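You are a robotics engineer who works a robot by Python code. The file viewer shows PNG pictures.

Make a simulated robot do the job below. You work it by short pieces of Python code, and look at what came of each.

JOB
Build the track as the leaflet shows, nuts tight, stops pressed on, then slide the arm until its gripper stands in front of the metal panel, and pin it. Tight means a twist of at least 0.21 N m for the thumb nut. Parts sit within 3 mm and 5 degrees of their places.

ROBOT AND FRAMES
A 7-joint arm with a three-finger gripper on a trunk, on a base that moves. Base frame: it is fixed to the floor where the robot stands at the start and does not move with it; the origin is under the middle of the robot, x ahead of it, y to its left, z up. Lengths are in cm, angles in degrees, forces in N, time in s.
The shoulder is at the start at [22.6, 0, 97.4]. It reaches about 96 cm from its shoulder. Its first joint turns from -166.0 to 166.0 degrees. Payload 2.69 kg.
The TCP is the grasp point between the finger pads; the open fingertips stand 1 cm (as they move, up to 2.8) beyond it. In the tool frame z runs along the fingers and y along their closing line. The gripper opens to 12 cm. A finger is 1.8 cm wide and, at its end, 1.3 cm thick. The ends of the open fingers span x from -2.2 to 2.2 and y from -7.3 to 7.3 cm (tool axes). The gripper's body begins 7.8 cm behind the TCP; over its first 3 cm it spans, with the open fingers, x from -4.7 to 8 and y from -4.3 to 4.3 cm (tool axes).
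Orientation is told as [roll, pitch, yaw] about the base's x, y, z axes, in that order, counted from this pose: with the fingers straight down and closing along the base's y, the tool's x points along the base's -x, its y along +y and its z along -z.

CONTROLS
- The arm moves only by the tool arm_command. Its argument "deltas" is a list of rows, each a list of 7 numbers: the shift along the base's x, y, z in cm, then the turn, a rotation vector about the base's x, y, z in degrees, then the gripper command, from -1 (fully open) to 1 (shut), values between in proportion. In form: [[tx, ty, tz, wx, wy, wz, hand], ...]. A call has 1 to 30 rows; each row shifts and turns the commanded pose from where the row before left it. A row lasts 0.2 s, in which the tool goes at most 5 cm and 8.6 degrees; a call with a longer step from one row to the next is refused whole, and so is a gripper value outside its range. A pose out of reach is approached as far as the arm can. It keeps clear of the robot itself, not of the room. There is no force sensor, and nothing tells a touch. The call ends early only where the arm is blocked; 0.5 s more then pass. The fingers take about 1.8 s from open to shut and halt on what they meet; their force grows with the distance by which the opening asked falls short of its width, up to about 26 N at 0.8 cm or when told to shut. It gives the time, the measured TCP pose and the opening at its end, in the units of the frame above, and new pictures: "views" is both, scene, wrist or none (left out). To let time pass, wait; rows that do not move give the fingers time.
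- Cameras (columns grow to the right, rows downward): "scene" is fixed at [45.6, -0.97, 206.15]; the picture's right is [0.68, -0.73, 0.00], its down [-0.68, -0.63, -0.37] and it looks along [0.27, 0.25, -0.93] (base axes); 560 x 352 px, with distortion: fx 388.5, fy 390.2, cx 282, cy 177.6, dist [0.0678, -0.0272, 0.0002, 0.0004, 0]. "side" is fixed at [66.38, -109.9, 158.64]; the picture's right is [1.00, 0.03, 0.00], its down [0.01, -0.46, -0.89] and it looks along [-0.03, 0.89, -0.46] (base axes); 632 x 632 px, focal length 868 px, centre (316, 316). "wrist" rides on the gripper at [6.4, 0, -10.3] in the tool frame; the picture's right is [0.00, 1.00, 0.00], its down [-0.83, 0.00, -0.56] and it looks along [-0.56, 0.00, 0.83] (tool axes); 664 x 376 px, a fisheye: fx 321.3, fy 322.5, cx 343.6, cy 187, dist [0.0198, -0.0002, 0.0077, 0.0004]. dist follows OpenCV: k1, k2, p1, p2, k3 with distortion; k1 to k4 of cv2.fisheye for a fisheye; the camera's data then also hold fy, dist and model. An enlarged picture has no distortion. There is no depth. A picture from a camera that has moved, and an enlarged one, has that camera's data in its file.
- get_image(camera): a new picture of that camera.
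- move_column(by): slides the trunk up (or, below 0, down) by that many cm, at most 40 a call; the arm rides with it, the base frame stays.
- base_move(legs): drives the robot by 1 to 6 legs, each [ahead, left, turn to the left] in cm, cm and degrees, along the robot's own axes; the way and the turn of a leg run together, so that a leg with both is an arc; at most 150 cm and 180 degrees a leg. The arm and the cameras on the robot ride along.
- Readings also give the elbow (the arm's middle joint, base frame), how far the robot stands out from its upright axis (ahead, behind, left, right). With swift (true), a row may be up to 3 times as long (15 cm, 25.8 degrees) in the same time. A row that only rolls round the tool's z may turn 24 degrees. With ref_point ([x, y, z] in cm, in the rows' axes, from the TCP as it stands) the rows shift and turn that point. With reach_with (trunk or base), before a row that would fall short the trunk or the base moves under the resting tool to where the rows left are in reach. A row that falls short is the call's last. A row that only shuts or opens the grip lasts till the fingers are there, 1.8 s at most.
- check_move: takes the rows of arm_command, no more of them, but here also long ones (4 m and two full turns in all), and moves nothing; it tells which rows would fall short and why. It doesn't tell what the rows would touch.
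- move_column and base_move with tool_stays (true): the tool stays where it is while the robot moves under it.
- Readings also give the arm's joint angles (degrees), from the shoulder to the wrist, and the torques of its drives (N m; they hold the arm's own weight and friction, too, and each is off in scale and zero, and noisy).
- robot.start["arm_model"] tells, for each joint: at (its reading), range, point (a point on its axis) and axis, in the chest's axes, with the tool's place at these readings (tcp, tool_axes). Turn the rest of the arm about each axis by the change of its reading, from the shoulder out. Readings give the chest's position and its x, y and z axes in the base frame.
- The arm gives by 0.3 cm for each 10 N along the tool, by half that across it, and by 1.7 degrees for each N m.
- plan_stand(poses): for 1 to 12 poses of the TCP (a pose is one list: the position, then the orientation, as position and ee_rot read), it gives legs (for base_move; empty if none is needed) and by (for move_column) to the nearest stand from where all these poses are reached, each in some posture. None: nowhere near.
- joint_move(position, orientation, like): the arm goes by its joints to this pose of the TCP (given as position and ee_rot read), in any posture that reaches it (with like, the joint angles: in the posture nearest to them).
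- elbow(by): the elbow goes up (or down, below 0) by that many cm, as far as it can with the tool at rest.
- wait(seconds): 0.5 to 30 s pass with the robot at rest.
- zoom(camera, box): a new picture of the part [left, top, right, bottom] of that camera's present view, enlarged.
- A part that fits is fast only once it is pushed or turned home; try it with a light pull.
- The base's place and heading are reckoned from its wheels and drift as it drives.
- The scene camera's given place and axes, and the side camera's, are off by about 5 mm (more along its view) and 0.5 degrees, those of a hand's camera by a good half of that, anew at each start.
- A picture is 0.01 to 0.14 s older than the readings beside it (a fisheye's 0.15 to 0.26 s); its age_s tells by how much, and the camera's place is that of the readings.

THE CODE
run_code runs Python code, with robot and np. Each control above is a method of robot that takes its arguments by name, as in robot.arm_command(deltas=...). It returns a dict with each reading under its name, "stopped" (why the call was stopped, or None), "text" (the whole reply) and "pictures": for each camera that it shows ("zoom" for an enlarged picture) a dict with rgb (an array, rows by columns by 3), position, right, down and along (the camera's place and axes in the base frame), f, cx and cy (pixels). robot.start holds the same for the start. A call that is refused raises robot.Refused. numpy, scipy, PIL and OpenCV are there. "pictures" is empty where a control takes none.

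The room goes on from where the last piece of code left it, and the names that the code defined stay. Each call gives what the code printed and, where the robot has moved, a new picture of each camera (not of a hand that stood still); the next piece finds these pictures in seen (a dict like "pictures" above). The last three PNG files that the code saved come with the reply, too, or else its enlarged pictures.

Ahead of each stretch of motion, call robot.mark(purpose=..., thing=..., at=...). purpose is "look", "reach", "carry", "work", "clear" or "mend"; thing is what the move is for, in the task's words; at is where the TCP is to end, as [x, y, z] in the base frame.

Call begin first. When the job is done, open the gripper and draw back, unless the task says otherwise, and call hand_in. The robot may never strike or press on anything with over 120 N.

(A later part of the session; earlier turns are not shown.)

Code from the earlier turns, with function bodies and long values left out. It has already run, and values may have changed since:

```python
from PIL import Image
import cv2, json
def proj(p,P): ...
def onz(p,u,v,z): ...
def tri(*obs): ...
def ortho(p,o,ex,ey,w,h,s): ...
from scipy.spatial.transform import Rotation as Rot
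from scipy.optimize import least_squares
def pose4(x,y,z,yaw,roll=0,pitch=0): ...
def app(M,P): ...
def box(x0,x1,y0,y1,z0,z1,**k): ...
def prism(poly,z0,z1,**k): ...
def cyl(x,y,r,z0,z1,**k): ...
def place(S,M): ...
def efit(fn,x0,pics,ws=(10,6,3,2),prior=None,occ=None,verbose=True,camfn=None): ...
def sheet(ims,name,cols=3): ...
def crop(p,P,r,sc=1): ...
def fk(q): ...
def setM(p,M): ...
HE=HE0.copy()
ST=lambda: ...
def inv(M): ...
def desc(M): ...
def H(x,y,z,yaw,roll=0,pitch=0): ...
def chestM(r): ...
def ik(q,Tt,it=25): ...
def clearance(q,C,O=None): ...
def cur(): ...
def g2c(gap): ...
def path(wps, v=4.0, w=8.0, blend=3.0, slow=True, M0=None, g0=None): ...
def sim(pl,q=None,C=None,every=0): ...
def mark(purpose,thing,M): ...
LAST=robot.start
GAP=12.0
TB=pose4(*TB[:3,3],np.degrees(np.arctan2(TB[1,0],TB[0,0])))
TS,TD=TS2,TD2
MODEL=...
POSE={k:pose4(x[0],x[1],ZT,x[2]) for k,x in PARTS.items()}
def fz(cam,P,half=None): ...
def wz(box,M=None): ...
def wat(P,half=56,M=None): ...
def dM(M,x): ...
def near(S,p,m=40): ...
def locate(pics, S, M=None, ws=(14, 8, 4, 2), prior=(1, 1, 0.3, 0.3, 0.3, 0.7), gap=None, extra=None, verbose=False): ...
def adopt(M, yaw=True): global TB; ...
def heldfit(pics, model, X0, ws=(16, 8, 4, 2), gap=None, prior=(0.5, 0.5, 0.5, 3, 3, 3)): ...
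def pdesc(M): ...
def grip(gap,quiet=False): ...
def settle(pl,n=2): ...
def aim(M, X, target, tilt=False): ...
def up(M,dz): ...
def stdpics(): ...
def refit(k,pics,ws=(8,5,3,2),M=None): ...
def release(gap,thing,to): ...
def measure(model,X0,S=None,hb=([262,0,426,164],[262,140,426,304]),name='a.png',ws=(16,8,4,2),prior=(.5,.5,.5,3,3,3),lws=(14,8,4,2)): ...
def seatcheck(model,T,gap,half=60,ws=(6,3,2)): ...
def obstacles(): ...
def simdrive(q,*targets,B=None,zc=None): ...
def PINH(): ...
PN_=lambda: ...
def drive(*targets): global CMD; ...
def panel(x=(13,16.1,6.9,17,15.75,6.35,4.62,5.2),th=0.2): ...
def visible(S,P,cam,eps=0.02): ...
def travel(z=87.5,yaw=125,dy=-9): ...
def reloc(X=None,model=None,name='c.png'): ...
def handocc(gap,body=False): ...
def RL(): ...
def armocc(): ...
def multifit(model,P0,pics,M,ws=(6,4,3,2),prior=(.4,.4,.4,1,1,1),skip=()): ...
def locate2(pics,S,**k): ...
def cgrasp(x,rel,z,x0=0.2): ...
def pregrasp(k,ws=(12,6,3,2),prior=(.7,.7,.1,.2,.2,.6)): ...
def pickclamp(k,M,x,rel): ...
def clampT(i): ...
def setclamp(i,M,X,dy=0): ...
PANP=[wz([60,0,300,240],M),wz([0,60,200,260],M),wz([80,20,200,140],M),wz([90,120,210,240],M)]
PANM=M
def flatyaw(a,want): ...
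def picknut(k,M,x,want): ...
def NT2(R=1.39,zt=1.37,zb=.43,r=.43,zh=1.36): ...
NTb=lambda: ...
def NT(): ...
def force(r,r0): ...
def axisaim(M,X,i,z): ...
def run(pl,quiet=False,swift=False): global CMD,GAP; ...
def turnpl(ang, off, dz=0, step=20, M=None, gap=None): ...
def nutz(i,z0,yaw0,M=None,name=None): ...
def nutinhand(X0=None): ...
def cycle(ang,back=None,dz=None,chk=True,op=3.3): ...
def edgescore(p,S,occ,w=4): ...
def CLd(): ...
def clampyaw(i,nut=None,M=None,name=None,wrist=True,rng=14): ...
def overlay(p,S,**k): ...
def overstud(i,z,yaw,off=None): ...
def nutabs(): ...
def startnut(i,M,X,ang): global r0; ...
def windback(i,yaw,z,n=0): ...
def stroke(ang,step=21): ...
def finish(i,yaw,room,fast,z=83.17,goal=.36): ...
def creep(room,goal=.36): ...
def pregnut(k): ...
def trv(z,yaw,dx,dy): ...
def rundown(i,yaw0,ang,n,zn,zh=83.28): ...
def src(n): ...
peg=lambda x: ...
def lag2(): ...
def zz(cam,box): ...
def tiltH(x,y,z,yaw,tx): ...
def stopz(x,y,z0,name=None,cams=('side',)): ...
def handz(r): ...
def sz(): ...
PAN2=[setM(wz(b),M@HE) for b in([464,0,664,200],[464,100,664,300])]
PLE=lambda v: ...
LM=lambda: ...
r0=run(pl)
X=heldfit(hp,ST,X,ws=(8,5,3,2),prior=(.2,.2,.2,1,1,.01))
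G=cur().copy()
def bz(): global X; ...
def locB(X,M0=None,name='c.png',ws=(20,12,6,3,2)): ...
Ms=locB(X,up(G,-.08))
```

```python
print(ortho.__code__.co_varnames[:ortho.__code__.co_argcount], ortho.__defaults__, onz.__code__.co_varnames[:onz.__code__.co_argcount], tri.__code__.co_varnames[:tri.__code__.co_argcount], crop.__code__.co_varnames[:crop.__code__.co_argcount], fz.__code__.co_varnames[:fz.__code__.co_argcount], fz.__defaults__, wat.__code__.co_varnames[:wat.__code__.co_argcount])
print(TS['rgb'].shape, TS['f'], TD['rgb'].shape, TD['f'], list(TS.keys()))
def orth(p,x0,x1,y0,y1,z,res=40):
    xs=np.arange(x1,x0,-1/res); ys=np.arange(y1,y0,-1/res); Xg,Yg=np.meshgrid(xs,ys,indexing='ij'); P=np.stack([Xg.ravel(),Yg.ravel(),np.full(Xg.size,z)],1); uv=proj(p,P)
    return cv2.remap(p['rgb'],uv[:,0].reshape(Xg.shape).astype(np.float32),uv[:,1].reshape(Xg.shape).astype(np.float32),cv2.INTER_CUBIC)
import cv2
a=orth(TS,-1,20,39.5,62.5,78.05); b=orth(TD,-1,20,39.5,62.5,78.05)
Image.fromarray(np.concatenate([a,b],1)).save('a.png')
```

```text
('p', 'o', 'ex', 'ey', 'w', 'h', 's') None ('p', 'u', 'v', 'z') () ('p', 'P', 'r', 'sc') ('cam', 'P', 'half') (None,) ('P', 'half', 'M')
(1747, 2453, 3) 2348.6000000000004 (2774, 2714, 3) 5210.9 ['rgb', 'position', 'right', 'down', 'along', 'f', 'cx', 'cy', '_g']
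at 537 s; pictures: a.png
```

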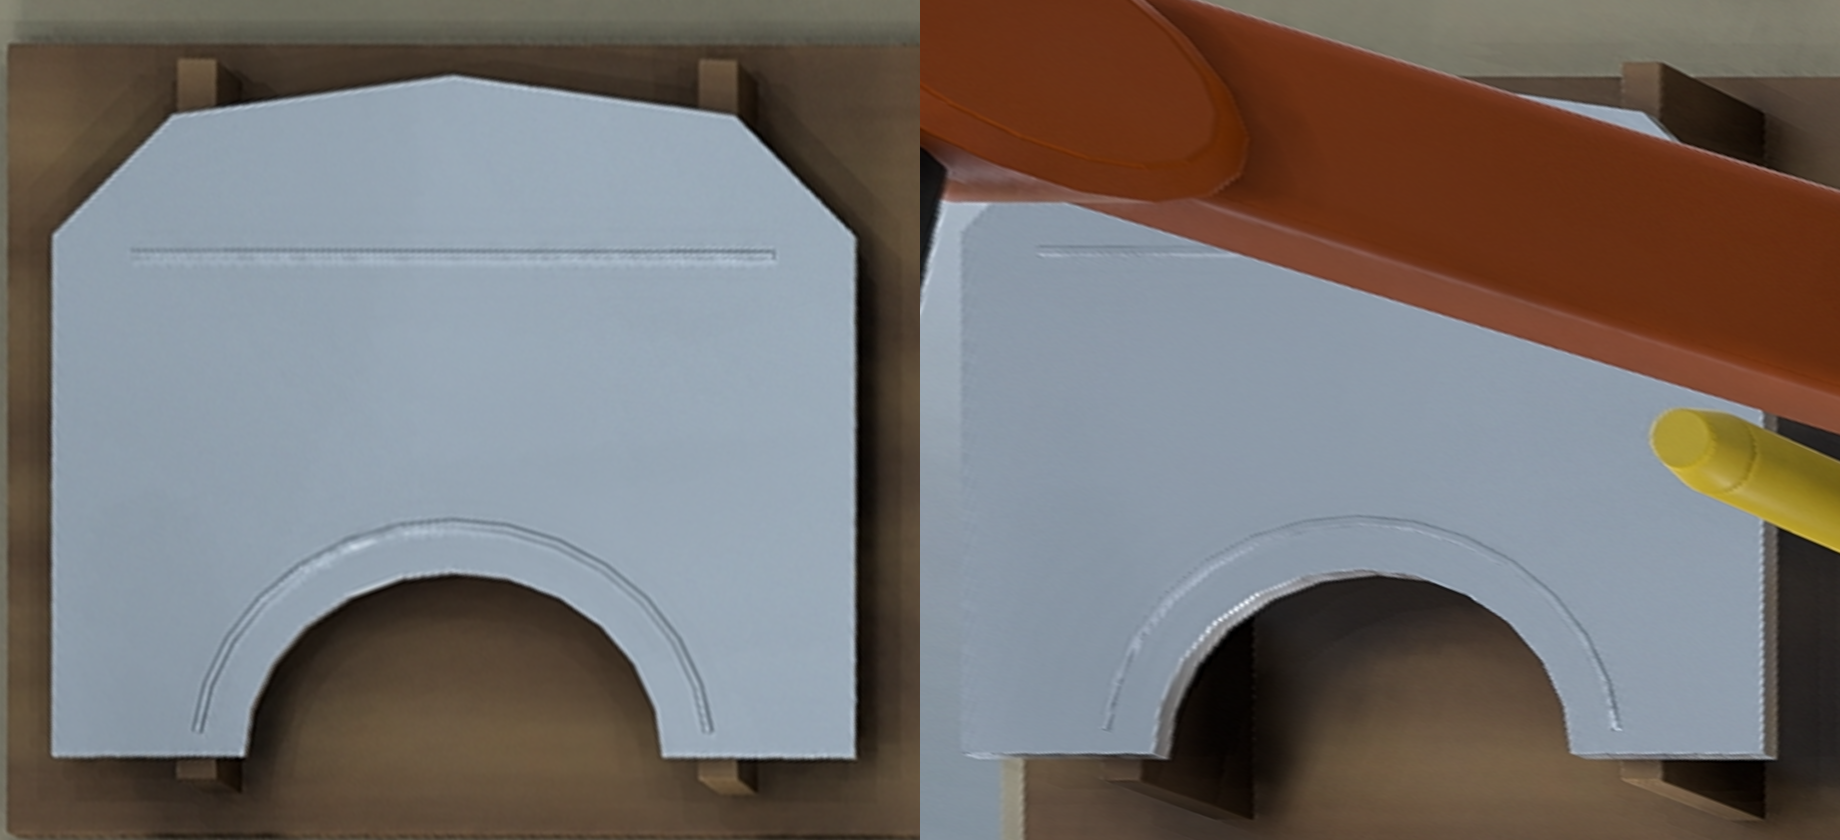

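```python
th_=np.radians(np.arange(0,181,15)); ARCH=np.stack([4.6*np.sin(th_),5.2*np.cos(th_)],1)
OUT=[[0,-10],[13,-10],[16,-7],[17,0],[16,7],[13,10],[0,10]]+ARCH.tolist()
def PANEL(n=8):
    S=[prism(OUT,-.2,0,e='t',n=n)]; S[0]['noocc']=1; return S
pics=[crop(TS,[9.5,51.1,78],260,1),crop(TD,[9.5,51.1,78],420,1)]
x=efit(lambda v: place(PANEL(),pose4(v[0],v[1],v[2],v[3])),[1.08,51.14,78.05,0],[TS,TD],ws=(6,3,2),occ=[dict(cyl(0,11.1,6,83,108),occ=1),dict(cyl(4.52,33.05,1.1,77,83.5),occ=1),dict(box(-4,20,8,14,97,105),occ=1)],prior=[.3,.3,.1,1])
POSE['panel']=pose4(*x); MODEL['panel']=PANEL if callable(MODEL['panel']) else PANEL()
ps=[fz('scene',[21.5,-19.4,95],12),fz('scene',[21.5,-39.8,95],12),fz('side',[21.5,-19.4,94],36),fz('side',[21.5,-39.8,94],42)]; POSTP=ps
sheet([p['rgb'] for p in ps],'a.png',2)
def pgrasp(side,z=78.0,phi=41.8,P=None):
    P=POSE['panel'] if P is None else P; d=np.array([np.cos(np.radians(phi)),side*np.sin(np.radians(phi))]); v=np.array([3.253,side*3.677])
    c=v+d*5.70; w=app(P,[c[0],c[1],0]); return H(w[0],w[1],z,pdesc(P)[5]+side*phi-90)
RY=lambda a: Rot.from_rotvec([0,np.radians(a),0]).as_matrix()
def pitched(G,a,p):
    N=np.eye(4); N[:3,:3]=RY(-a)@G[:3,:3]; N[:3,3]=p; return N
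q0=np.array(LAST['joint angles']); C0=TB@chestM(LAST)
for side in(-1,1):
    Gp=pgrasp(side); print(side,desc(Gp)); y=Gp[1,3]
    pl=path([(tiltH(0,21.3,88,270,-10),5.5),(up(Gp,7),12),(Gp,12)]); q=sim(pl)
    pl=path([(up(Gp,4),None),(pitched(Gp,45,[12,y,100]),None),(pitched(Gp,90,[14,y,122]),None)],M0=Gp); q=sim(pl,q,C0)
    C=simdrive(q,(-78,-42,0)); M0=C@fk(q)[0]; yy=-29.6+side*7.48
    pl=path([(pitched(Gp,90,[21.5,yy,106]),None),(pitched(Gp,90,[21.5,yy,97.5]),None)],M0=M0); q=sim(pl,q,C)
print(TB[:3,3], LAST.keys())
```

```text
n [160, 84] med 0.17 x [1.083, 51.17, 77.997, -0.164]
-1 [8.56, 43.67, 78.0, 0.0, 0.0, -131.96]
 sim rows 12 q [-71.  98.  91. 101.  82.  88. -78.] elbow [-24.  59. 102.] err 0.0 worst (4.0, 'hand', 'model', 0) end (16.2, 'hand', 'leaflet')
 sim rows 14 q [-88.  96.  52. 119. 125.  49. -98.] elbow [-35.  62. 103.] err 0.0 worst (16.1, 'elbow', 'rack', 11) end (16.1, 'elbow', 'rack')
 drive worst (8.4, 'hand', 'model', array([-69.,  -6.,  -0.])) hand [-2.27, -24.28, 122.0, 90.0, 41.96, -89.65]
 sim rows 12 q [-21.  40.  16.  94. 162.  47. -45.] elbow [-31. -34.  72.] err 5.44 worst (6.5, 'hand', 'posts', 10) end (6.7, 'hand', 'posts')
1 [8.61, 58.62, 78.0, 0.0, 0.0, -48.36]
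 sim rows 16 q [ -76.  104.   99.   85.   75.   82. -138.] elbow [-27.  59. 105.] err 0.0 worst (4.0, 'hand', 'model', 0) end (17.8, 'fore', 'rack')
 sim rows 14 q [-100.  101.   61.  103.   96.   27. -154.] elbow [-42.  61. 106.] err 0.0 worst (16.5, 'elbow', 'rack', 12) end (16.5, 'elbow', 'rack')
 drive worst (8.9, 'hand', 'model', array([-74., -24.,  -0.])) hand [-2.36, -9.33, 122.0, 90.0, -41.64, -89.65]
 sim rows 12 q [ -60.   69.   66.   87.  157.   28. -172.] elbow [-35. -14.  86.] err 0.01 worst (6.3, 'hand', 'posts', 11) end (6.3, 'hand', 'posts')
[-78.62  13.39  -0.23] dict_keys(['stopped', 'text', 'time_s', 'position', 'ee_rot', 'finger_gap', 'joint angles', 'joint torques', 'elbow', "joints allow a turn about the tool's z of", 'trunk travel left (down, up)', 'robot x, y, heading', 'stands out', 'chest position', 'chest axes', 'pictures'])
at 537 s; pictures: a.png
```

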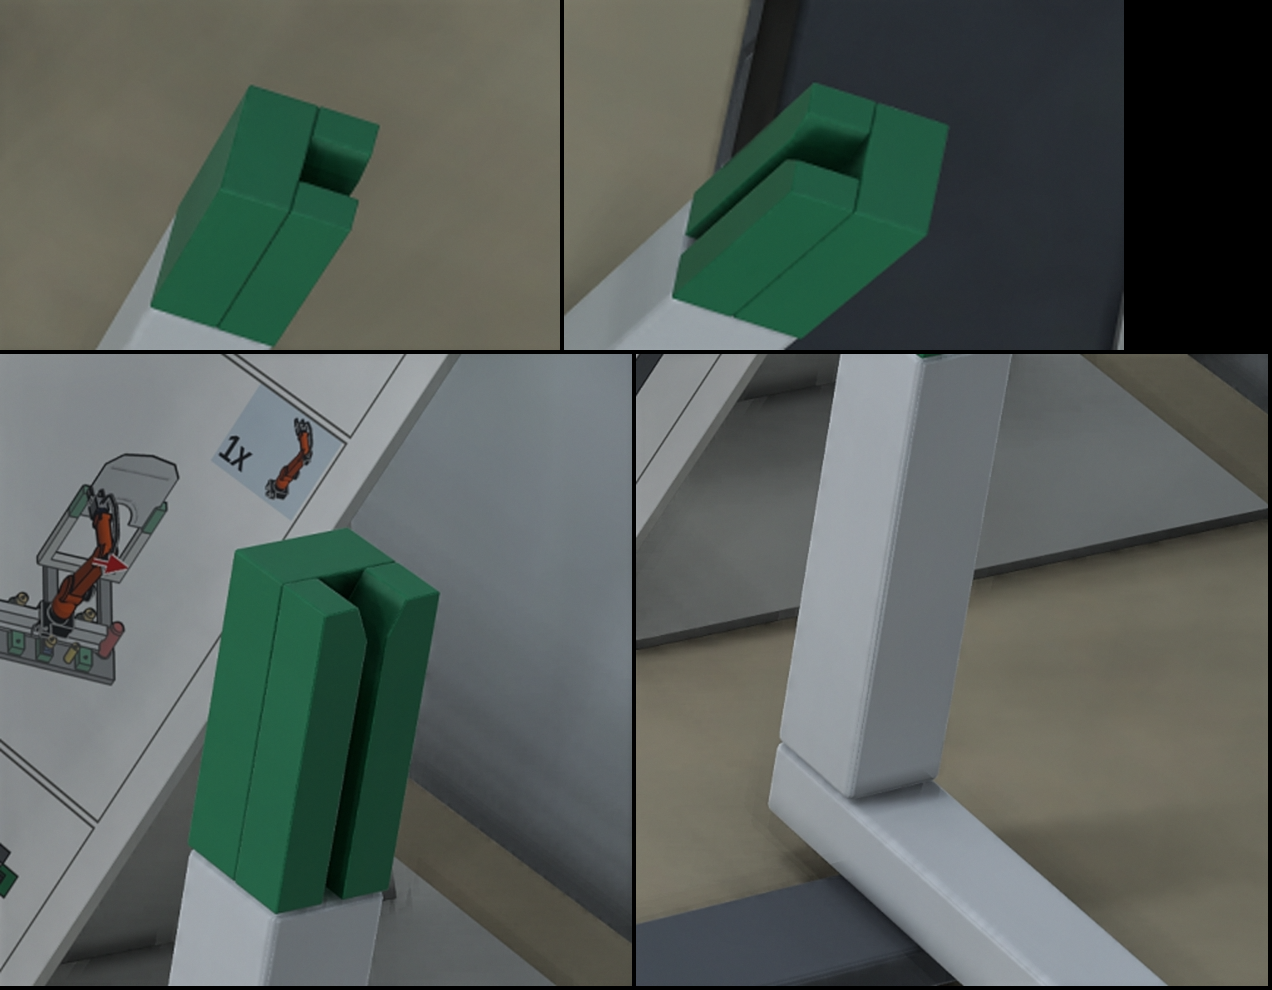

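```python
print([j['range'] for j in robot.start['arm_model']['joints']] if 'joints' in robot.start['arm_model'] else robot.start['arm_model'])
print(LAST['trunk travel left (down, up)'],LAST['stands out'])
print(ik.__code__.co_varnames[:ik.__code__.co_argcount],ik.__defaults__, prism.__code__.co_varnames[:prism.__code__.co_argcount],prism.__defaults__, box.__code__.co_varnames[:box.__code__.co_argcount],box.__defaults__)
def post(xc,yw,s,zt=96.,w=1.2,tb=1.5,tj=1.2,g=.22,gt=.5,zb=90.,zc=.8):
    ya,yb=sorted([yw,yw+s*tb]); S=[box(xc-w,xc+w,ya,yb,zb,zt)]
    ya,yb=sorted([yw,yw-s*tj])
    for k in(-1,1):
        poly=[[xc+k*w,zb],[xc+k*w,zt],[xc+k*gt,zt],[xc+k*g,zt-zc],[xc+k*g,zb]]
        if k<0: poly=poly[::-1]
        Mx=np.array([[1,0,0,0],[0,0,-1,0],[0,1,0,0],[0,0,0,1.]])
        S+=place([prism(poly,-yb,-ya)],Mx)
    return S
fn=lambda v: post(v[0],v[1],1,*v[4:])+post(v[2],v[3],-1,*v[4:])
v=efit(fn,[21.5,-19.5,21.5,-39.7,96,1.2,1.5,1.2,.22,.5,90,.8],POSTP[:3],ws=(24,14,8,4,2),prior=[.3,.3,.3,.3,.3,.1,.2,.2,.1,.1,.3,.2]); VP=v
sheet([overlay(p,fn(v),crop=False,size=560) for p in POSTP[:3]],'a.png',3)
```

```text
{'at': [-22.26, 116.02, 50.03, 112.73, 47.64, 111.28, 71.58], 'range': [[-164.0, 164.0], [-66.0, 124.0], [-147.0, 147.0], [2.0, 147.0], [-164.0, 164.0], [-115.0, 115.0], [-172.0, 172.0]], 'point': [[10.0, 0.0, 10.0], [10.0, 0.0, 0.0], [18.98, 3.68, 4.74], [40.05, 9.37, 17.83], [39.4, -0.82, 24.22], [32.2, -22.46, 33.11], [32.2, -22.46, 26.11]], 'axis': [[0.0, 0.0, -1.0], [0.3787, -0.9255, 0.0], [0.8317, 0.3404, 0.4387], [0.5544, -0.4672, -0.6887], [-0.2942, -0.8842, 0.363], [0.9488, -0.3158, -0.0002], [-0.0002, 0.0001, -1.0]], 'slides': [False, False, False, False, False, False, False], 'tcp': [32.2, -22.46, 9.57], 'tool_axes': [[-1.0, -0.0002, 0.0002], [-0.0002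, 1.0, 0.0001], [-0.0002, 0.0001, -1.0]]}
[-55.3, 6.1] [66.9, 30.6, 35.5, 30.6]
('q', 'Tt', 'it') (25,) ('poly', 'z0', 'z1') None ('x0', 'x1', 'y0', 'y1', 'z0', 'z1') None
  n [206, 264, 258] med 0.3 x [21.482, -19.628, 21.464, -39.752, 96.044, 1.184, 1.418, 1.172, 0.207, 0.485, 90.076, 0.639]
at 537 s; pictures: a.png
```

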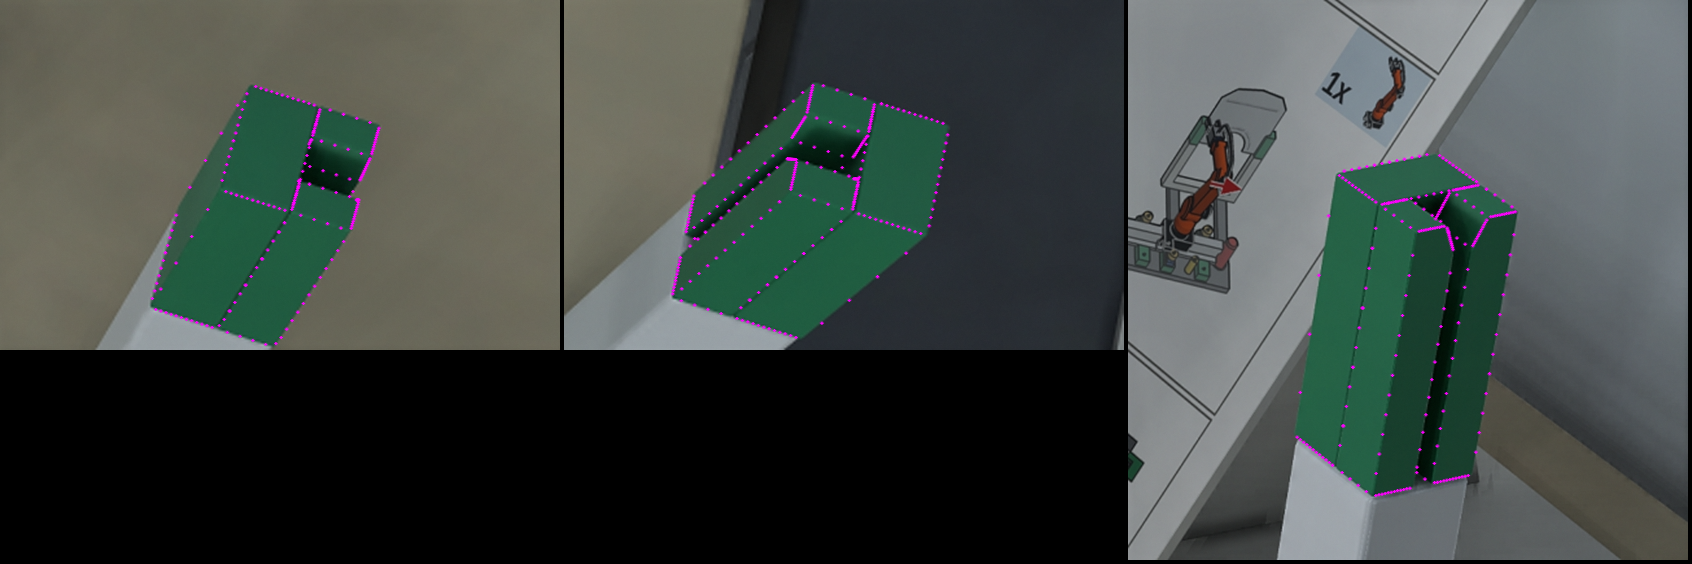

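```python
POSTS=lambda: post(21.48,-19.61,1,*VP[4:])+post(21.47,-39.77,-1,*VP[4:])
RNG=np.array(robot.start['arm_model']['range'])
out=ik(q0,inv(C0)@cur()); print(type(out), out if not isinstance(out,tuple) else [np.round(o,2) for o in out]); T_,P_=fk(q0)[:2]; print(np.round(app(C0,np.array(P_)),1) if np.ndim(P_)==2 else P_)
def ikel(q,Tt,zel,C,it=150):
    def f(q):
        T,P=fk(q)[:2]; e=app(C,np.array(P)[3]); return np.r_[T[:3,3]-Tt[:3,3],30*Rot.from_matrix(T[:3,:3]@Tt[:3,:3].T).as_rotvec(),.3*(e[2]-zel)]
    s=least_squares(f,np.clip(q,RNG[:,0]+.1,RNG[:,1]-.1),bounds=(RNG[:,0],RNG[:,1]),max_nfev=it); return s.x,np.linalg.norm(s.fun[:6])
for side in(-1,1):
  Gp=pgrasp(side); Tg=pitched(Gp,90,[21.5,-29.69+side*7.48,99])
  for b,zc in[((-78,-42),97.6),((-78,-42),83),((-72,-52),83),((-84,-35),83),((-70,-60),97.6),((-70,-60),85)]:
    C=pose4(b[0],b[1],zc,0)@pose4(12.5,0,0,0)
    for zel in(zc+8,zc,zc-8):
        q,e=ikel(np.array([-60,90,80,80,130,30,-100.]),inv(C)@Tg,zel,C); print(side,b,zc,q.round(0),round(e,2),app(C,np.array(fk(q)[1])[3]).round(0),clearance(q,C))
```

```text
<class 'tuple'> [array([ -61.78,  108.88,   86.11,  123.61,   67.19,   74.01, -150.76]), np.float64(0.01)]
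[[-39.3  26.3 107.4]
 [-39.3  26.3  97.4]
 [-34.4  35.3 100.8]
 [-19.8  54.5 109. ]
 [-11.5  45.8 108.4]
 [ -0.1  24.4 105.2]
 [ -0.1  23.2  98.3]]
-1 (-78, -42) 97.6 [ -53.   99.   91.   94.  164.   41. -134.] 3.33 [-31. -16. 103.] (6.8, 'hand', 'posts')
-1 (-78, -42) 97.6 [ -53.   86.   80.   94.  164.   42. -117.] 2.87 [-31. -16.  96.] (6.8, 'hand', 'posts')
-1 (-78, -42) 97.6 [-50.  73.  68.  94. 164.  43. -99.] 2.48 [-31. -18.  88.] (6.7, 'hand', 'posts')
-1 (-78, -42) 83 [ -51.  102.   78.   90.  155.   42. -121.] 0.0 [-31. -17.  91.] (6.2, 'hand', 'posts')
-1 (-78, -42) 83 [ -46.   87.   63.   90.  157.   48. -101.] 0.0 [-28. -18.  83.] (6.2, 'hand', 'posts')
-1 (-78, -42) 83 [-35.  73.  43.  90. 161.  55. -80.] 0.0 [-25. -24.  75.] (6.2, 'hand', 'posts')
-1 (-72, -52) 83 [ -68.  102.   76.   99.  149.   35. -118.] 0.0 [-33. -21.  91.] (6.2, 'hand', 'posts')
-1 (-72, -52) 83 [-63.  88.  64.  99. 147.  43. -98.] 0.0 [-30. -21.  83.] (6.2, 'hand', 'posts')
-1 (-72, -52) 83 [-53.  73.  47.  99. 148.  52. -78.] 0.0 [-26. -25.  75.] (6.2, 'hand', 'posts')
-1 (-84, -35) 83 [ -36.  102.   81.   74.  157.   42. -120.] 0.0 [-31. -17.  91.] (6.2, 'hand', 'posts')
-1 (-84, -35) 83 [-31.  87.  60.  74. 163.  47. -99.] 0.0 [-29. -19.  83.] (6.2, 'hand', 'posts')
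-1 (-84, -35) 83 [-26.  79.  46.  75. 164.  49. -84.] 0.94 [-28. -22.  79.] (6.5, 'hand', 'posts')
-1 (-70, -60) 97.6 [ -78.   93.   87.  101.  164.   23. -126.] 1.89 [-36. -26. 100.] (6.6, 'hand', 'posts')
-1 (-70, -60) 97.6 [ -77.   86.   84.  101.  164.   25. -118.] 0.71 [-36. -26.  95.] (6.4, 'hand', 'posts')
-1 (-70, -60) 97.6 [ -76.   76.   76.  102.  158.   28. -101.] 0.0 [-35. -27.  90.] (6.2, 'hand', 'posts')
-1 (-70, -60) 85 [ -77.  102.   80.   98.  148.   24. -117.] 0.0 [-36. -27.  93.] (6.2, 'hand', 'posts')
-1 (-70, -60) 85 [-73.  88.  67.  98. 139.  33. -93.] 0.0 [-34. -27.  85.] (6.2, 'hand', 'posts')
-1 (-70, -60) 85 [-64.  74.  51.  98. 138.  44. -73.] 0.0 [-30. -30.  77.] (6.2, 'hand', 'posts')
1 (-78, -42) 97.6 [ -62.   81.   74.   83.  144.   23. -172.] 2.71 [-36. -12.  93.] (6.2, 'hand', 'posts')
1 (-78, -42) 97.6 [ -61.   76.   70.   85.  150.   26. -172.] 1.46 [-35. -13.  90.] (6.4, 'hand', 'posts')
1 (-78, -42) 97.6 [ -60.   72.   67.   87.  155.   28. -172.] 0.33 [-35. -14.  88.] (6.6, 'hand', 'posts')
1 (-78, -42) 83 [ -60.   95.   70.   80.  133.   29. -172.] 0.97 [-35. -13.  87.] (6.5, 'hand', 'posts')
1 (-78, -42) 83 [ -57.   87.   62.   81.  139.   34. -168.] 0.0 [-33. -13.  83.] (6.6, 'hand', 'posts')
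1 (-78, -42) 83 [ -45.   73.   37.   81.  144.   46. -145.] 0.0 [-29. -19.  75.] (6.6, 'hand', 'posts')
1 (-72, -52) 83 [ -75.  101.   79.   84.  121.   16. -172.] 0.08 [-37. -19.  91.] (6.6, 'hand', 'posts')
1 (-72, -52) 83 [ -70.   87.   63.   84.  120.   29. -153.] 0.0 [-34. -19.  83.] (6.6, 'hand', 'posts')
1 (-72, -52) 83 [ -58.   73.   39.   84.  127.   45. -136.] 0.0 [-29. -23.  75.] (6.6, 'hand', 'posts')
1 (-84, -35) 83 [ -45.   93.   67.   68.  140.   32. -172.] 1.0 [-34. -12.  86.] (6.5, 'hand', 'posts')
1 (-84, -35) 83 [ -43.   87.   59.   70.  147.   36. -168.] 0.0 [-33. -13.  83.] (6.6, 'hand', 'posts')
1 (-84, -35) 83 [ -25.   72.   23.   70.  157.   47. -138.] 0.0 [-29. -21.  75.] (6.6, 'hand', 'posts')
1 (-70, -60) 97.6 [ -79.  104.  105.   82.   78.  -12. -136.] 0.0 [-37. -26. 106.] (6.6, 'hand', 'posts')
1 (-70, -60) 97.6 [ -80.   90.   88.   82.  115.    2. -156.] 0.0 [-38. -25.  98.] (6.6, 'hand', 'posts')
1 (-70, -60) 97.6 [ -78.   75.   70.   82.  103.   17. -127.] 0.0 [-37. -26.  90.] (6.6, 'hand', 'posts')
1 (-70, -60) 85 [ -79.  102.   84.   77.   74.    9. -126.] 0.0 [-37. -26.  93.] (6.6, 'hand', 'posts')
1 (-70, -60) 85 [ -75.   88.   65.   77.   97.   24. -130.] 0.0 [-35. -26.  85.] (6.6, 'hand', 'posts')
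1 (-70, -60) 85 [ -64.   73.   39.   77.  113.   42. -121.] 0.0 [-30. -29.  77.] (6.6, 'hand', 'posts')
at 537 s; pictures: none, as the robot has not moved
```

```python
Gp=pgrasp(-1); G0=up(G,-.05)
pl=settle(path([(tiltH(0,21.3,87.5,270,-10),5.5),(H(5,36,88.5,245),10),(up(Gp,5.5),12),(up(Gp,2.2),12,.6)],M0=G0,g0=5.0)); sim(pl)
mark('clear','black stop',pl[2][0]); run([(G0,GAP),(G0,5.0)],True)
mark('reach','metal panel',Gp); run(pl)
pics=[wz(b) for b in([0,60,260,320],[220,0,480,260],[404,40,664,300],[220,116,480,376])]
sheet([overlay(setM(p,cur()@HE),place(PANEL(20),POSE['panel']),crop=False,size=560) for p in pics],'a.png',2)
sheet([fz('scene',[0,20.2,80],22)['rgb']],'b.png',1)
```

```text
sim rows 17 q [-71. 100.  89. 101.  80.  89. -78.] elbow [-24.  59. 103.] err 0.0 worst (4.1, 'hand', 'model', 0) end (17.0, 'hand', 'leaflet')
 t 541.8 stop None read [8.62, 43.68, 79.69, 0.2, -0.1, -131.95] cmd [8.56, 43.67, 80.2, 0.0, 0.0, -131.96] gap 11.93 
  q [-71.1, 100.3, 89.6, 100.7, 79.7, 88.4, -77.9] tq [0.16, 15.91, -10.22, -0.64, 0.02, -0.11, -0.04] elbow [-24.  59. 104.] chestz 97.3 (16.7, 'hand', 'leaflet')
at 542 s; pictures: scene, wrist, side, a.png, b.png
```

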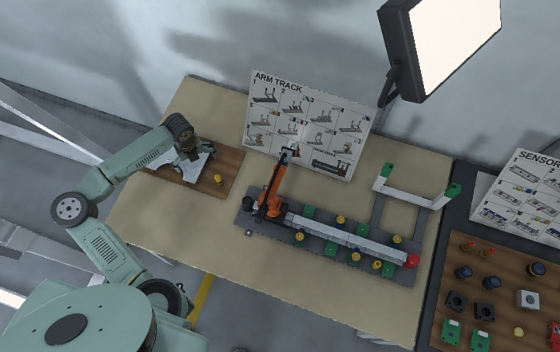

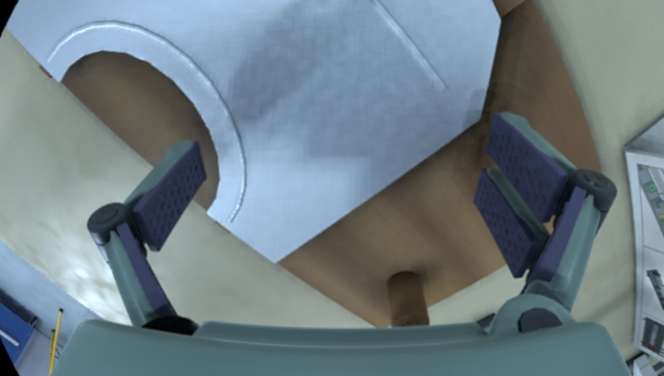

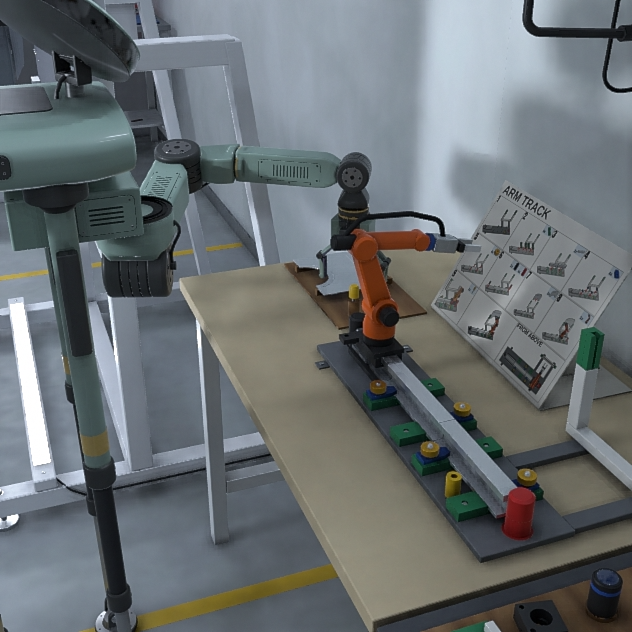

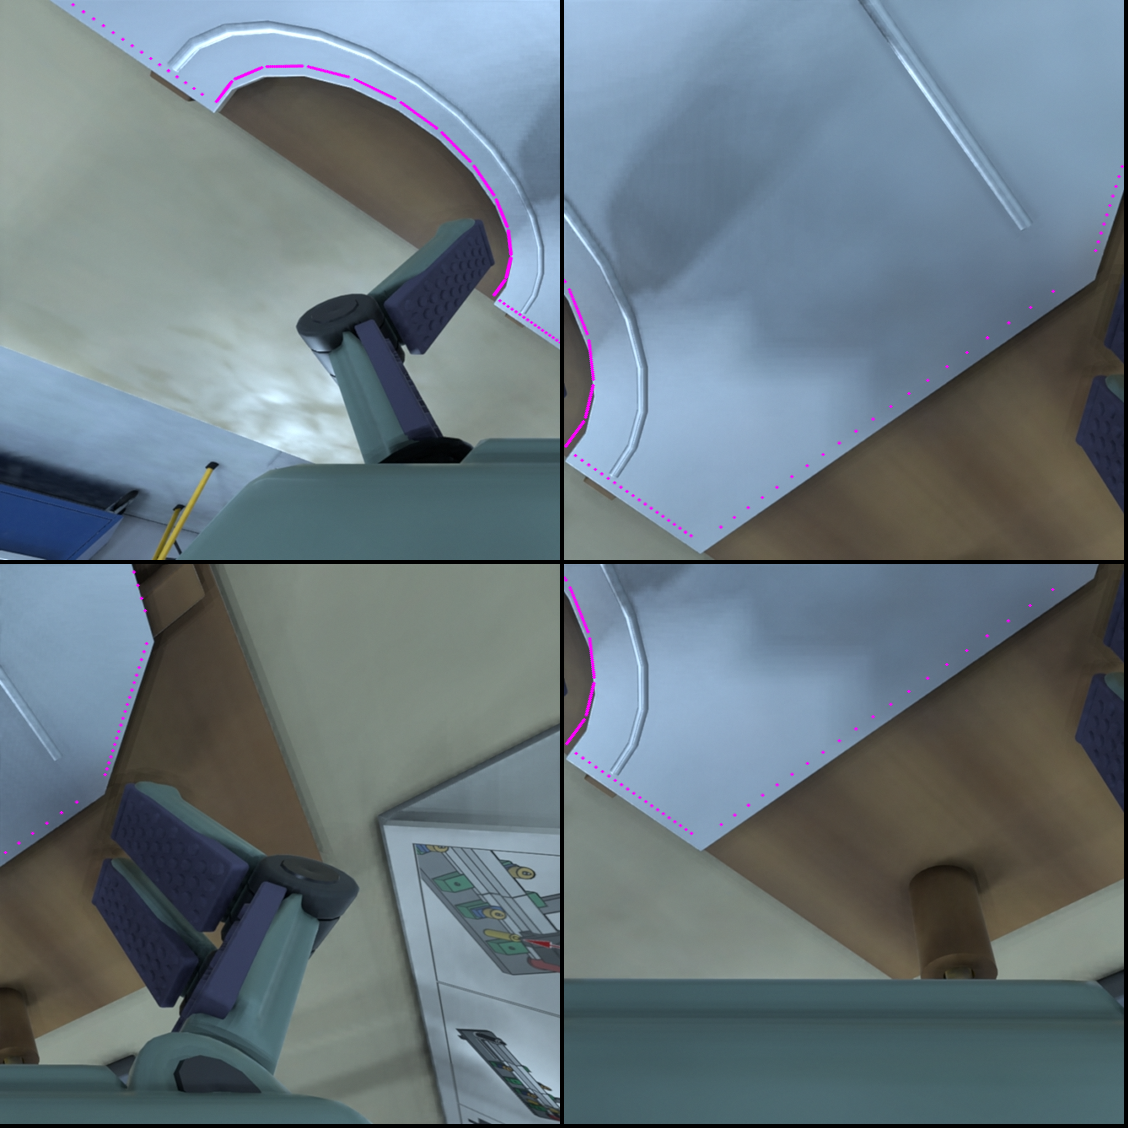

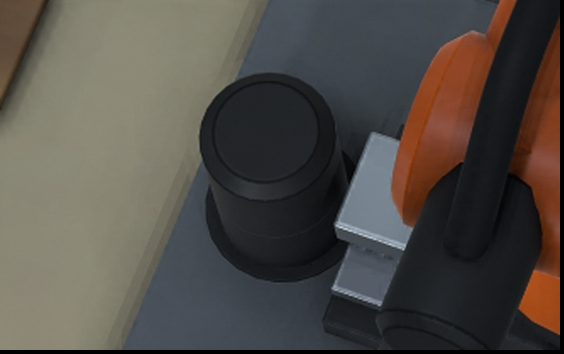

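```python
def fingocc(g,zt=1.1):
    h=g/2; return [box(-1.05,1.05,-h-1.6,-h+.06,-4.5,zt+.05,occ=1),box(-2.35,2.35,h-.06,h+1.6,-4.5,zt+.05,occ=1),box(-4.7,2.9,-4.4,4.4,-14,-8.08,occ=1)]
PBX=([20,0,220,200],[130,90,310,270],[420,0,600,180],[270,100,470,300])
def panfit(X0,ws=(24,14,8,4,2),prior=(.5,.5,.5,1,1,2),name='a.png',boxes=None):
    ps=[setM(wz(b),HE) for b in (boxes or PBX)]; oc=fingocc(LAST['finger_gap'],1.3)
    x=efit(lambda v: place(PANEL(12),dM(X0,v)),np.zeros(6),ps,ws=ws,occ=oc,prior=np.array(prior)); X=dM(X0,x)
    if name: sheet([overlay(p,place(PANEL(12),X),crop=False,size=560,occ=oc) for p in ps],name,2)
    return X
XP=panfit(inv(cur())@POSE['panel']); print(pdesc(XP)); M=POSE['panel']@inv(XP); print(desc(M),desc(cur()))
for nm,P in(('vertex',[3.253,-3.677,0]),('corner',[13,-10,0]),('cham',[13.5,-9.5,0])): print(nm,app(XP,P).round(2))
f1=setM(wz([150,120,230,200]),HE); f2=setM(wz([460,95,540,175]),HE); sheet([f1['rgb'],f2['rgb']],'b.png',2)
```

```text
n [138, 86, 19, 13] med 0.18 x [-0.256, 0.041, -0.245, -0.06, 0.036, 0.022]
[0.32, -10.53, 1.96, 179.99, 0.07, 48.23]
[8.71, 43.89, 79.94, -0.06, -0.04, -131.94] [8.56, 43.67, 80.2, 0.0, 0.0, -131.96]
vertex [-0.26 -5.66  1.95]
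corner [1.52 5.82 1.94]
cham [2.23 5.86 1.94]
at 542 s; pictures: a.png, b.png
```

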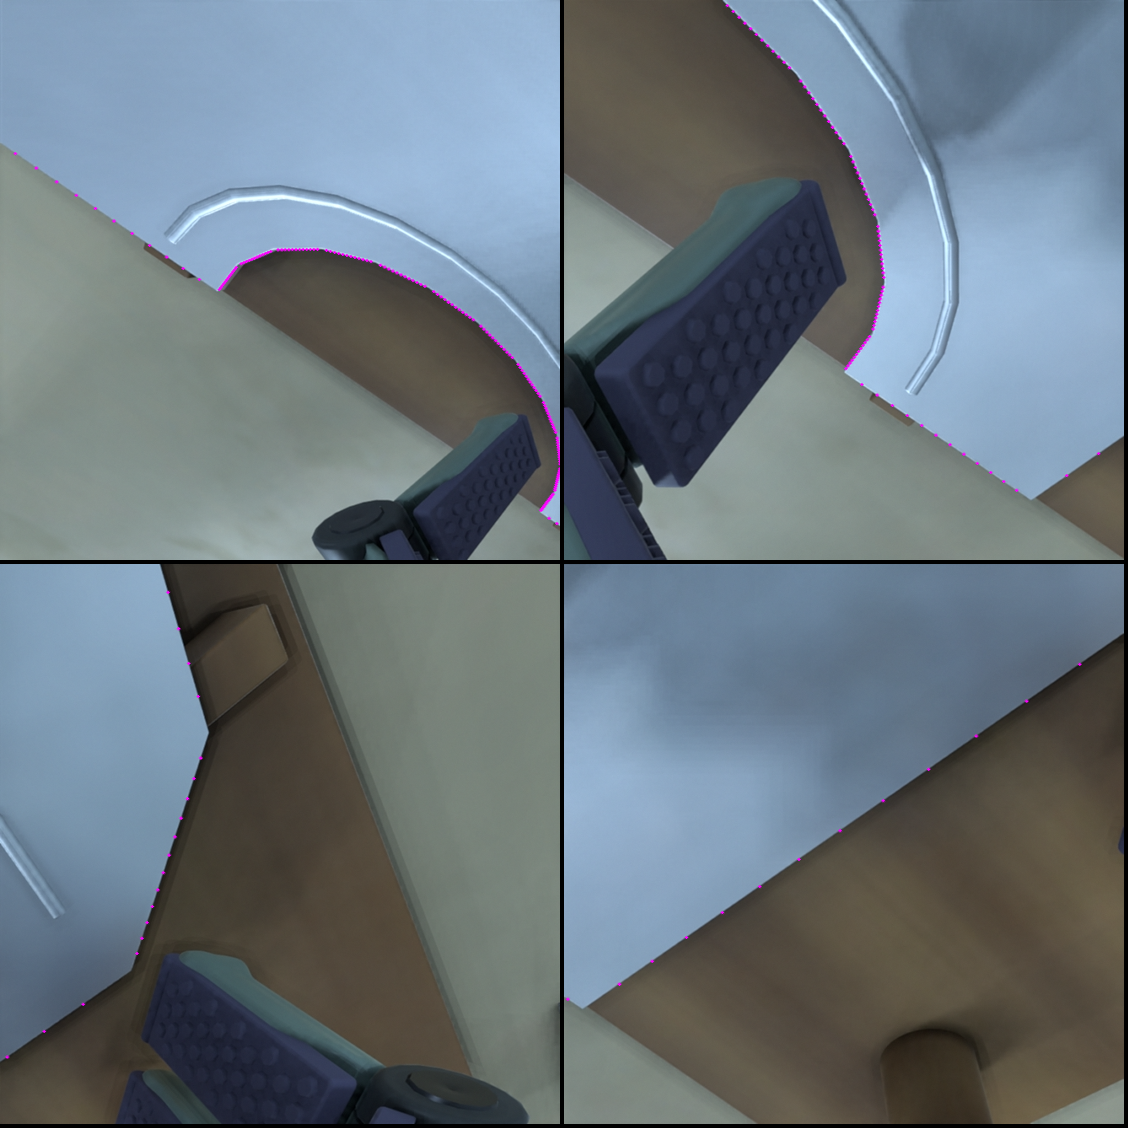

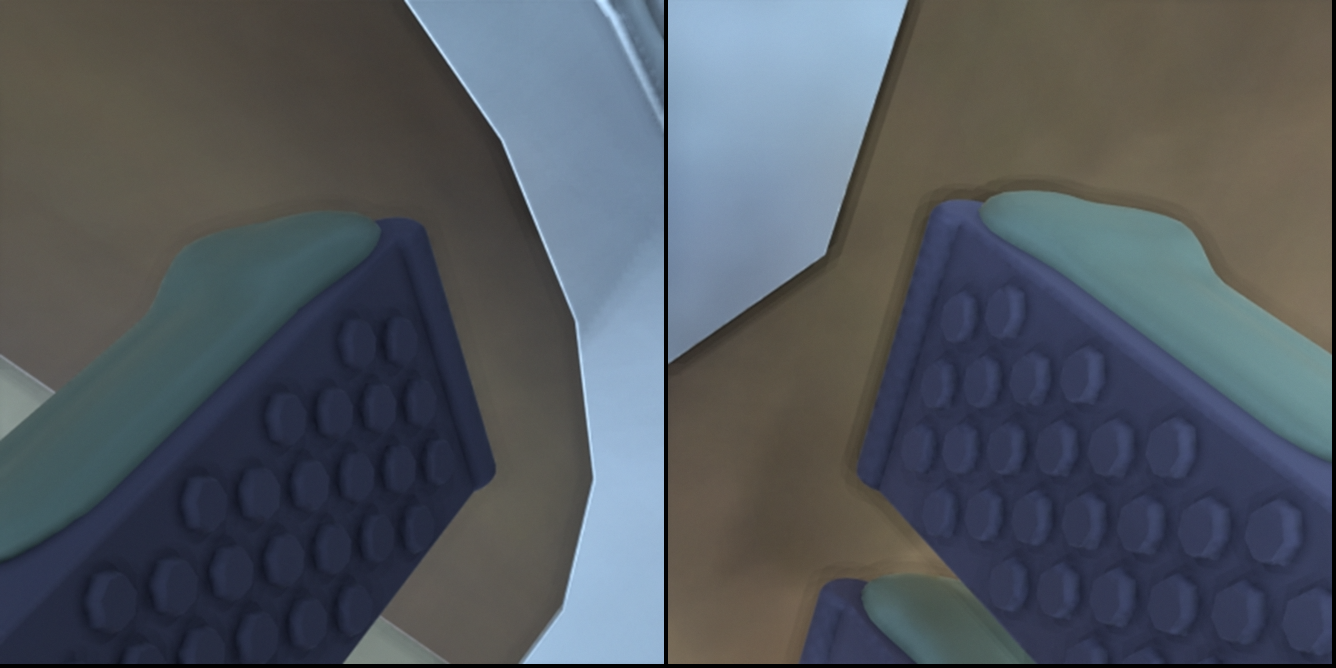

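```python
for z in(.9,1.0,1.1,1.2):
    print(z,[onz(f1,*c,z)[:2].round(2).tolist() for c in((425,221),(496,482))],[onz(f2,*c,z)[:2].round(2).tolist() for c in((266,203),(190,480),(153,581))])
print(g2c(12),g2c(11.9),GAP,LAST['finger_gap'])
```

```text
0.9 [[0.97, -5.9], [-0.87, -5.94]] [[2.24, 5.88], [0.43, 5.92], [-0.31, 5.87]]
1.0 [[0.92, -5.95], [-0.93, -5.99]] [[2.2, 5.94], [0.38, 5.97], [-0.37, 5.92]]
1.1 [[0.87, -6.0], [-0.99, -6.04]] [[2.17, 5.99], [0.33, 6.02], [-0.43, 5.98]]
1.2 [[0.83, -6.06], [-1.06, -6.1]] [[2.13, 6.04], [0.27, 6.08], [-0.49, 6.03]]
-1.0 -0.9833333333333334 12.0 11.93
at 542 s; pictures: none, as the robot has not moved
```

```python
def report(X):
    v=app(X,[3.253,-3.677,0]); c=app(X,[13,-10,0]); c2=app(X,[13.5,-9.5,0]); a=app(X,[2.3,-4.503,0]); b=app(X,[3.984,-2.6,0])
    ym=v[1]+(a[1]-v[1])*(-.92-v[0])/(a[0]-v[0]); yp=v[1]+(b[1]-v[1])*(.92-v[0])/(b[0]-v[0]); yc=c[1]+(c2[1]-c[1])*(2.2-c[0])/(c2[0]-c[0])
    print('  vertex',v.round(2),'corner',c.round(2),'edge y',round(ym,3),round(yp,3),round(yc,3)); return v,min(ym,yp),yc
def recentre(X,zt):
    v,ys,yc=report(X); return cur()@pose4(v[0]-.03,(ys+yc)/2+.01,v[2]-zt,0)
adopt(M,yaw=False); G=recentre(XP,1.3); mark('reach','metal panel',up(G,-1.3)); X0=inv(G)@cur()@XP
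r0=run(settle(path([(G,12,.25)])),True); XP=panfit(X0,ws=(10,5,3,2),name=None); report(XP)
```

```text
vertex [-0.26 -5.66  1.95] corner [1.52 5.82 1.94] edge y -5.744 -5.816 5.861
  n [155, 84, 18, 12] med 0.16 x [0.072, 0.044, -0.017, 0.055, 0.003, -0.037]
  vertex [ 0.1  -5.65  1.29] corner [1.89 5.83 1.29] edge y -5.778 -5.757 5.85
at 543 s; pictures: scene, wrist, side, 1250_zoom.png, 1251_zoom.png, 1252_zoom.png
```

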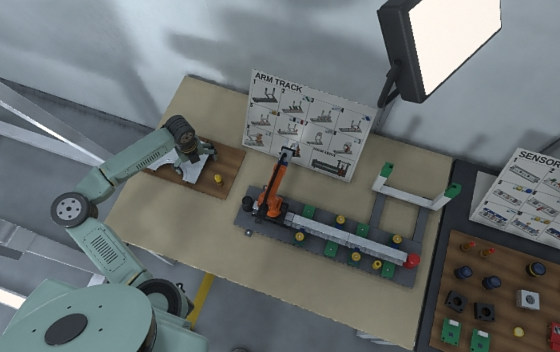

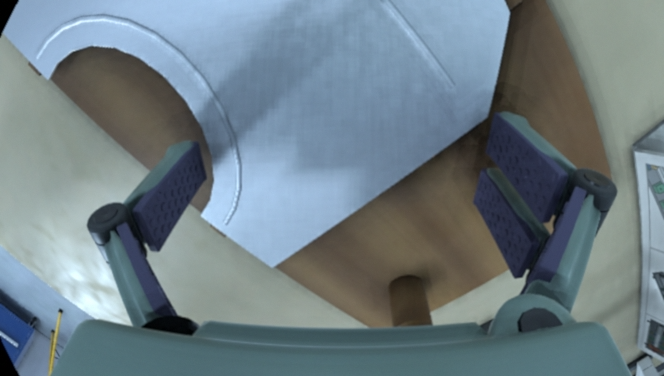

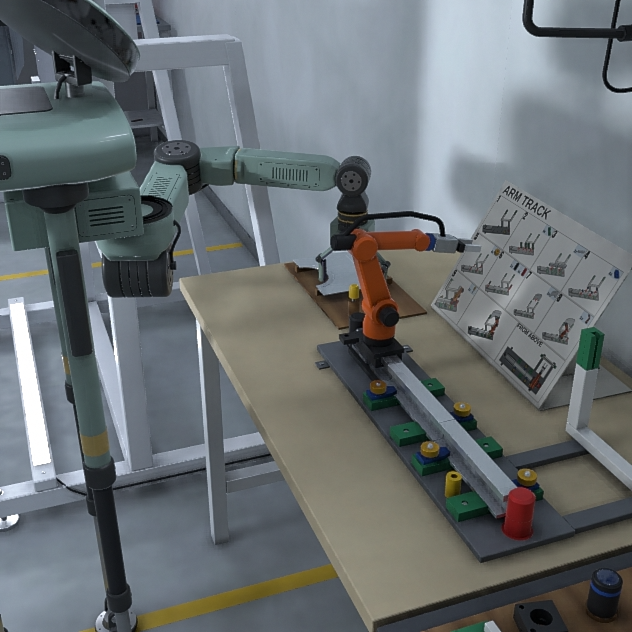

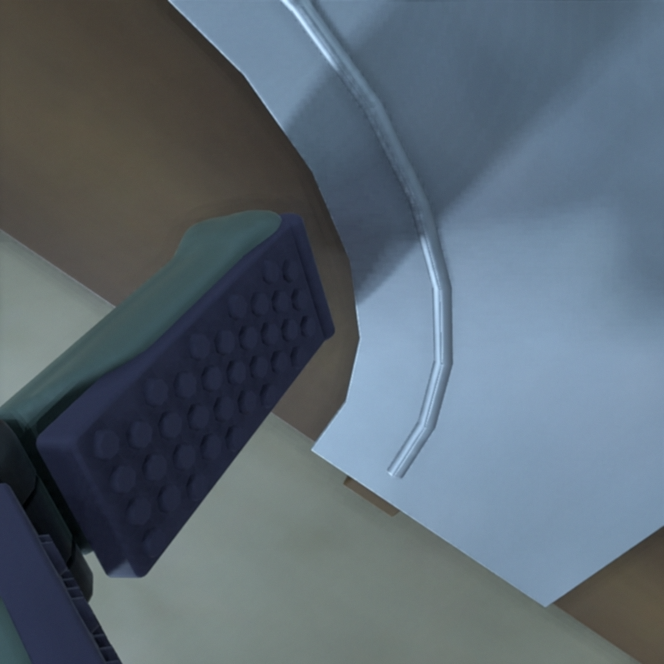

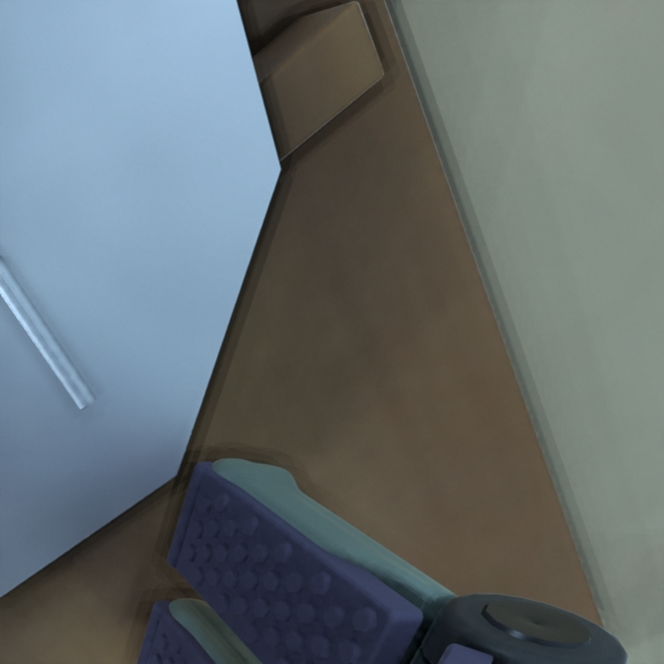

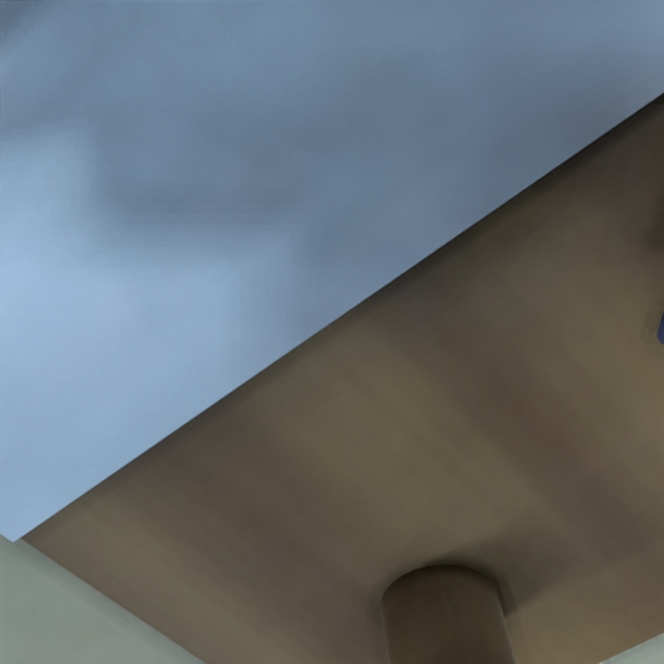

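```python
G=recentre(XP,0.0); G=G@pose4(-.015,0,0,0); X0=inv(G)@cur()@XP
r=run(settle(path([(up(G,1.1),12,.15),(G,12,.15)],blend=.1)),True); print(force(r,r0),handz(r),cur()[2,3]); XP=panfit(X0,ws=(14,8,4,2),name='a.png'); report(XP); print(pdesc(XP))
```

```text
vertex [ 0.1  -5.65  1.29] corner [1.89 5.83 1.29] edge y -5.778 -5.757 5.85
[-0.2  0.1 -0.5] 77.56 78.00385630246637
  n [151, 88, 18, 11] med 0.17 x [-0.04, -0.035, -0.003, -0.022, -0.014, 0.018]
  vertex [ 0.   -5.73 -0.01] corner [ 1.79  5.75 -0.01] edge y -5.846 -5.851 5.776
[0.58, -10.6, -0.0, -180.0, 0.04, 48.21]
at 546 s; pictures: scene, wrist, side, a.png
```

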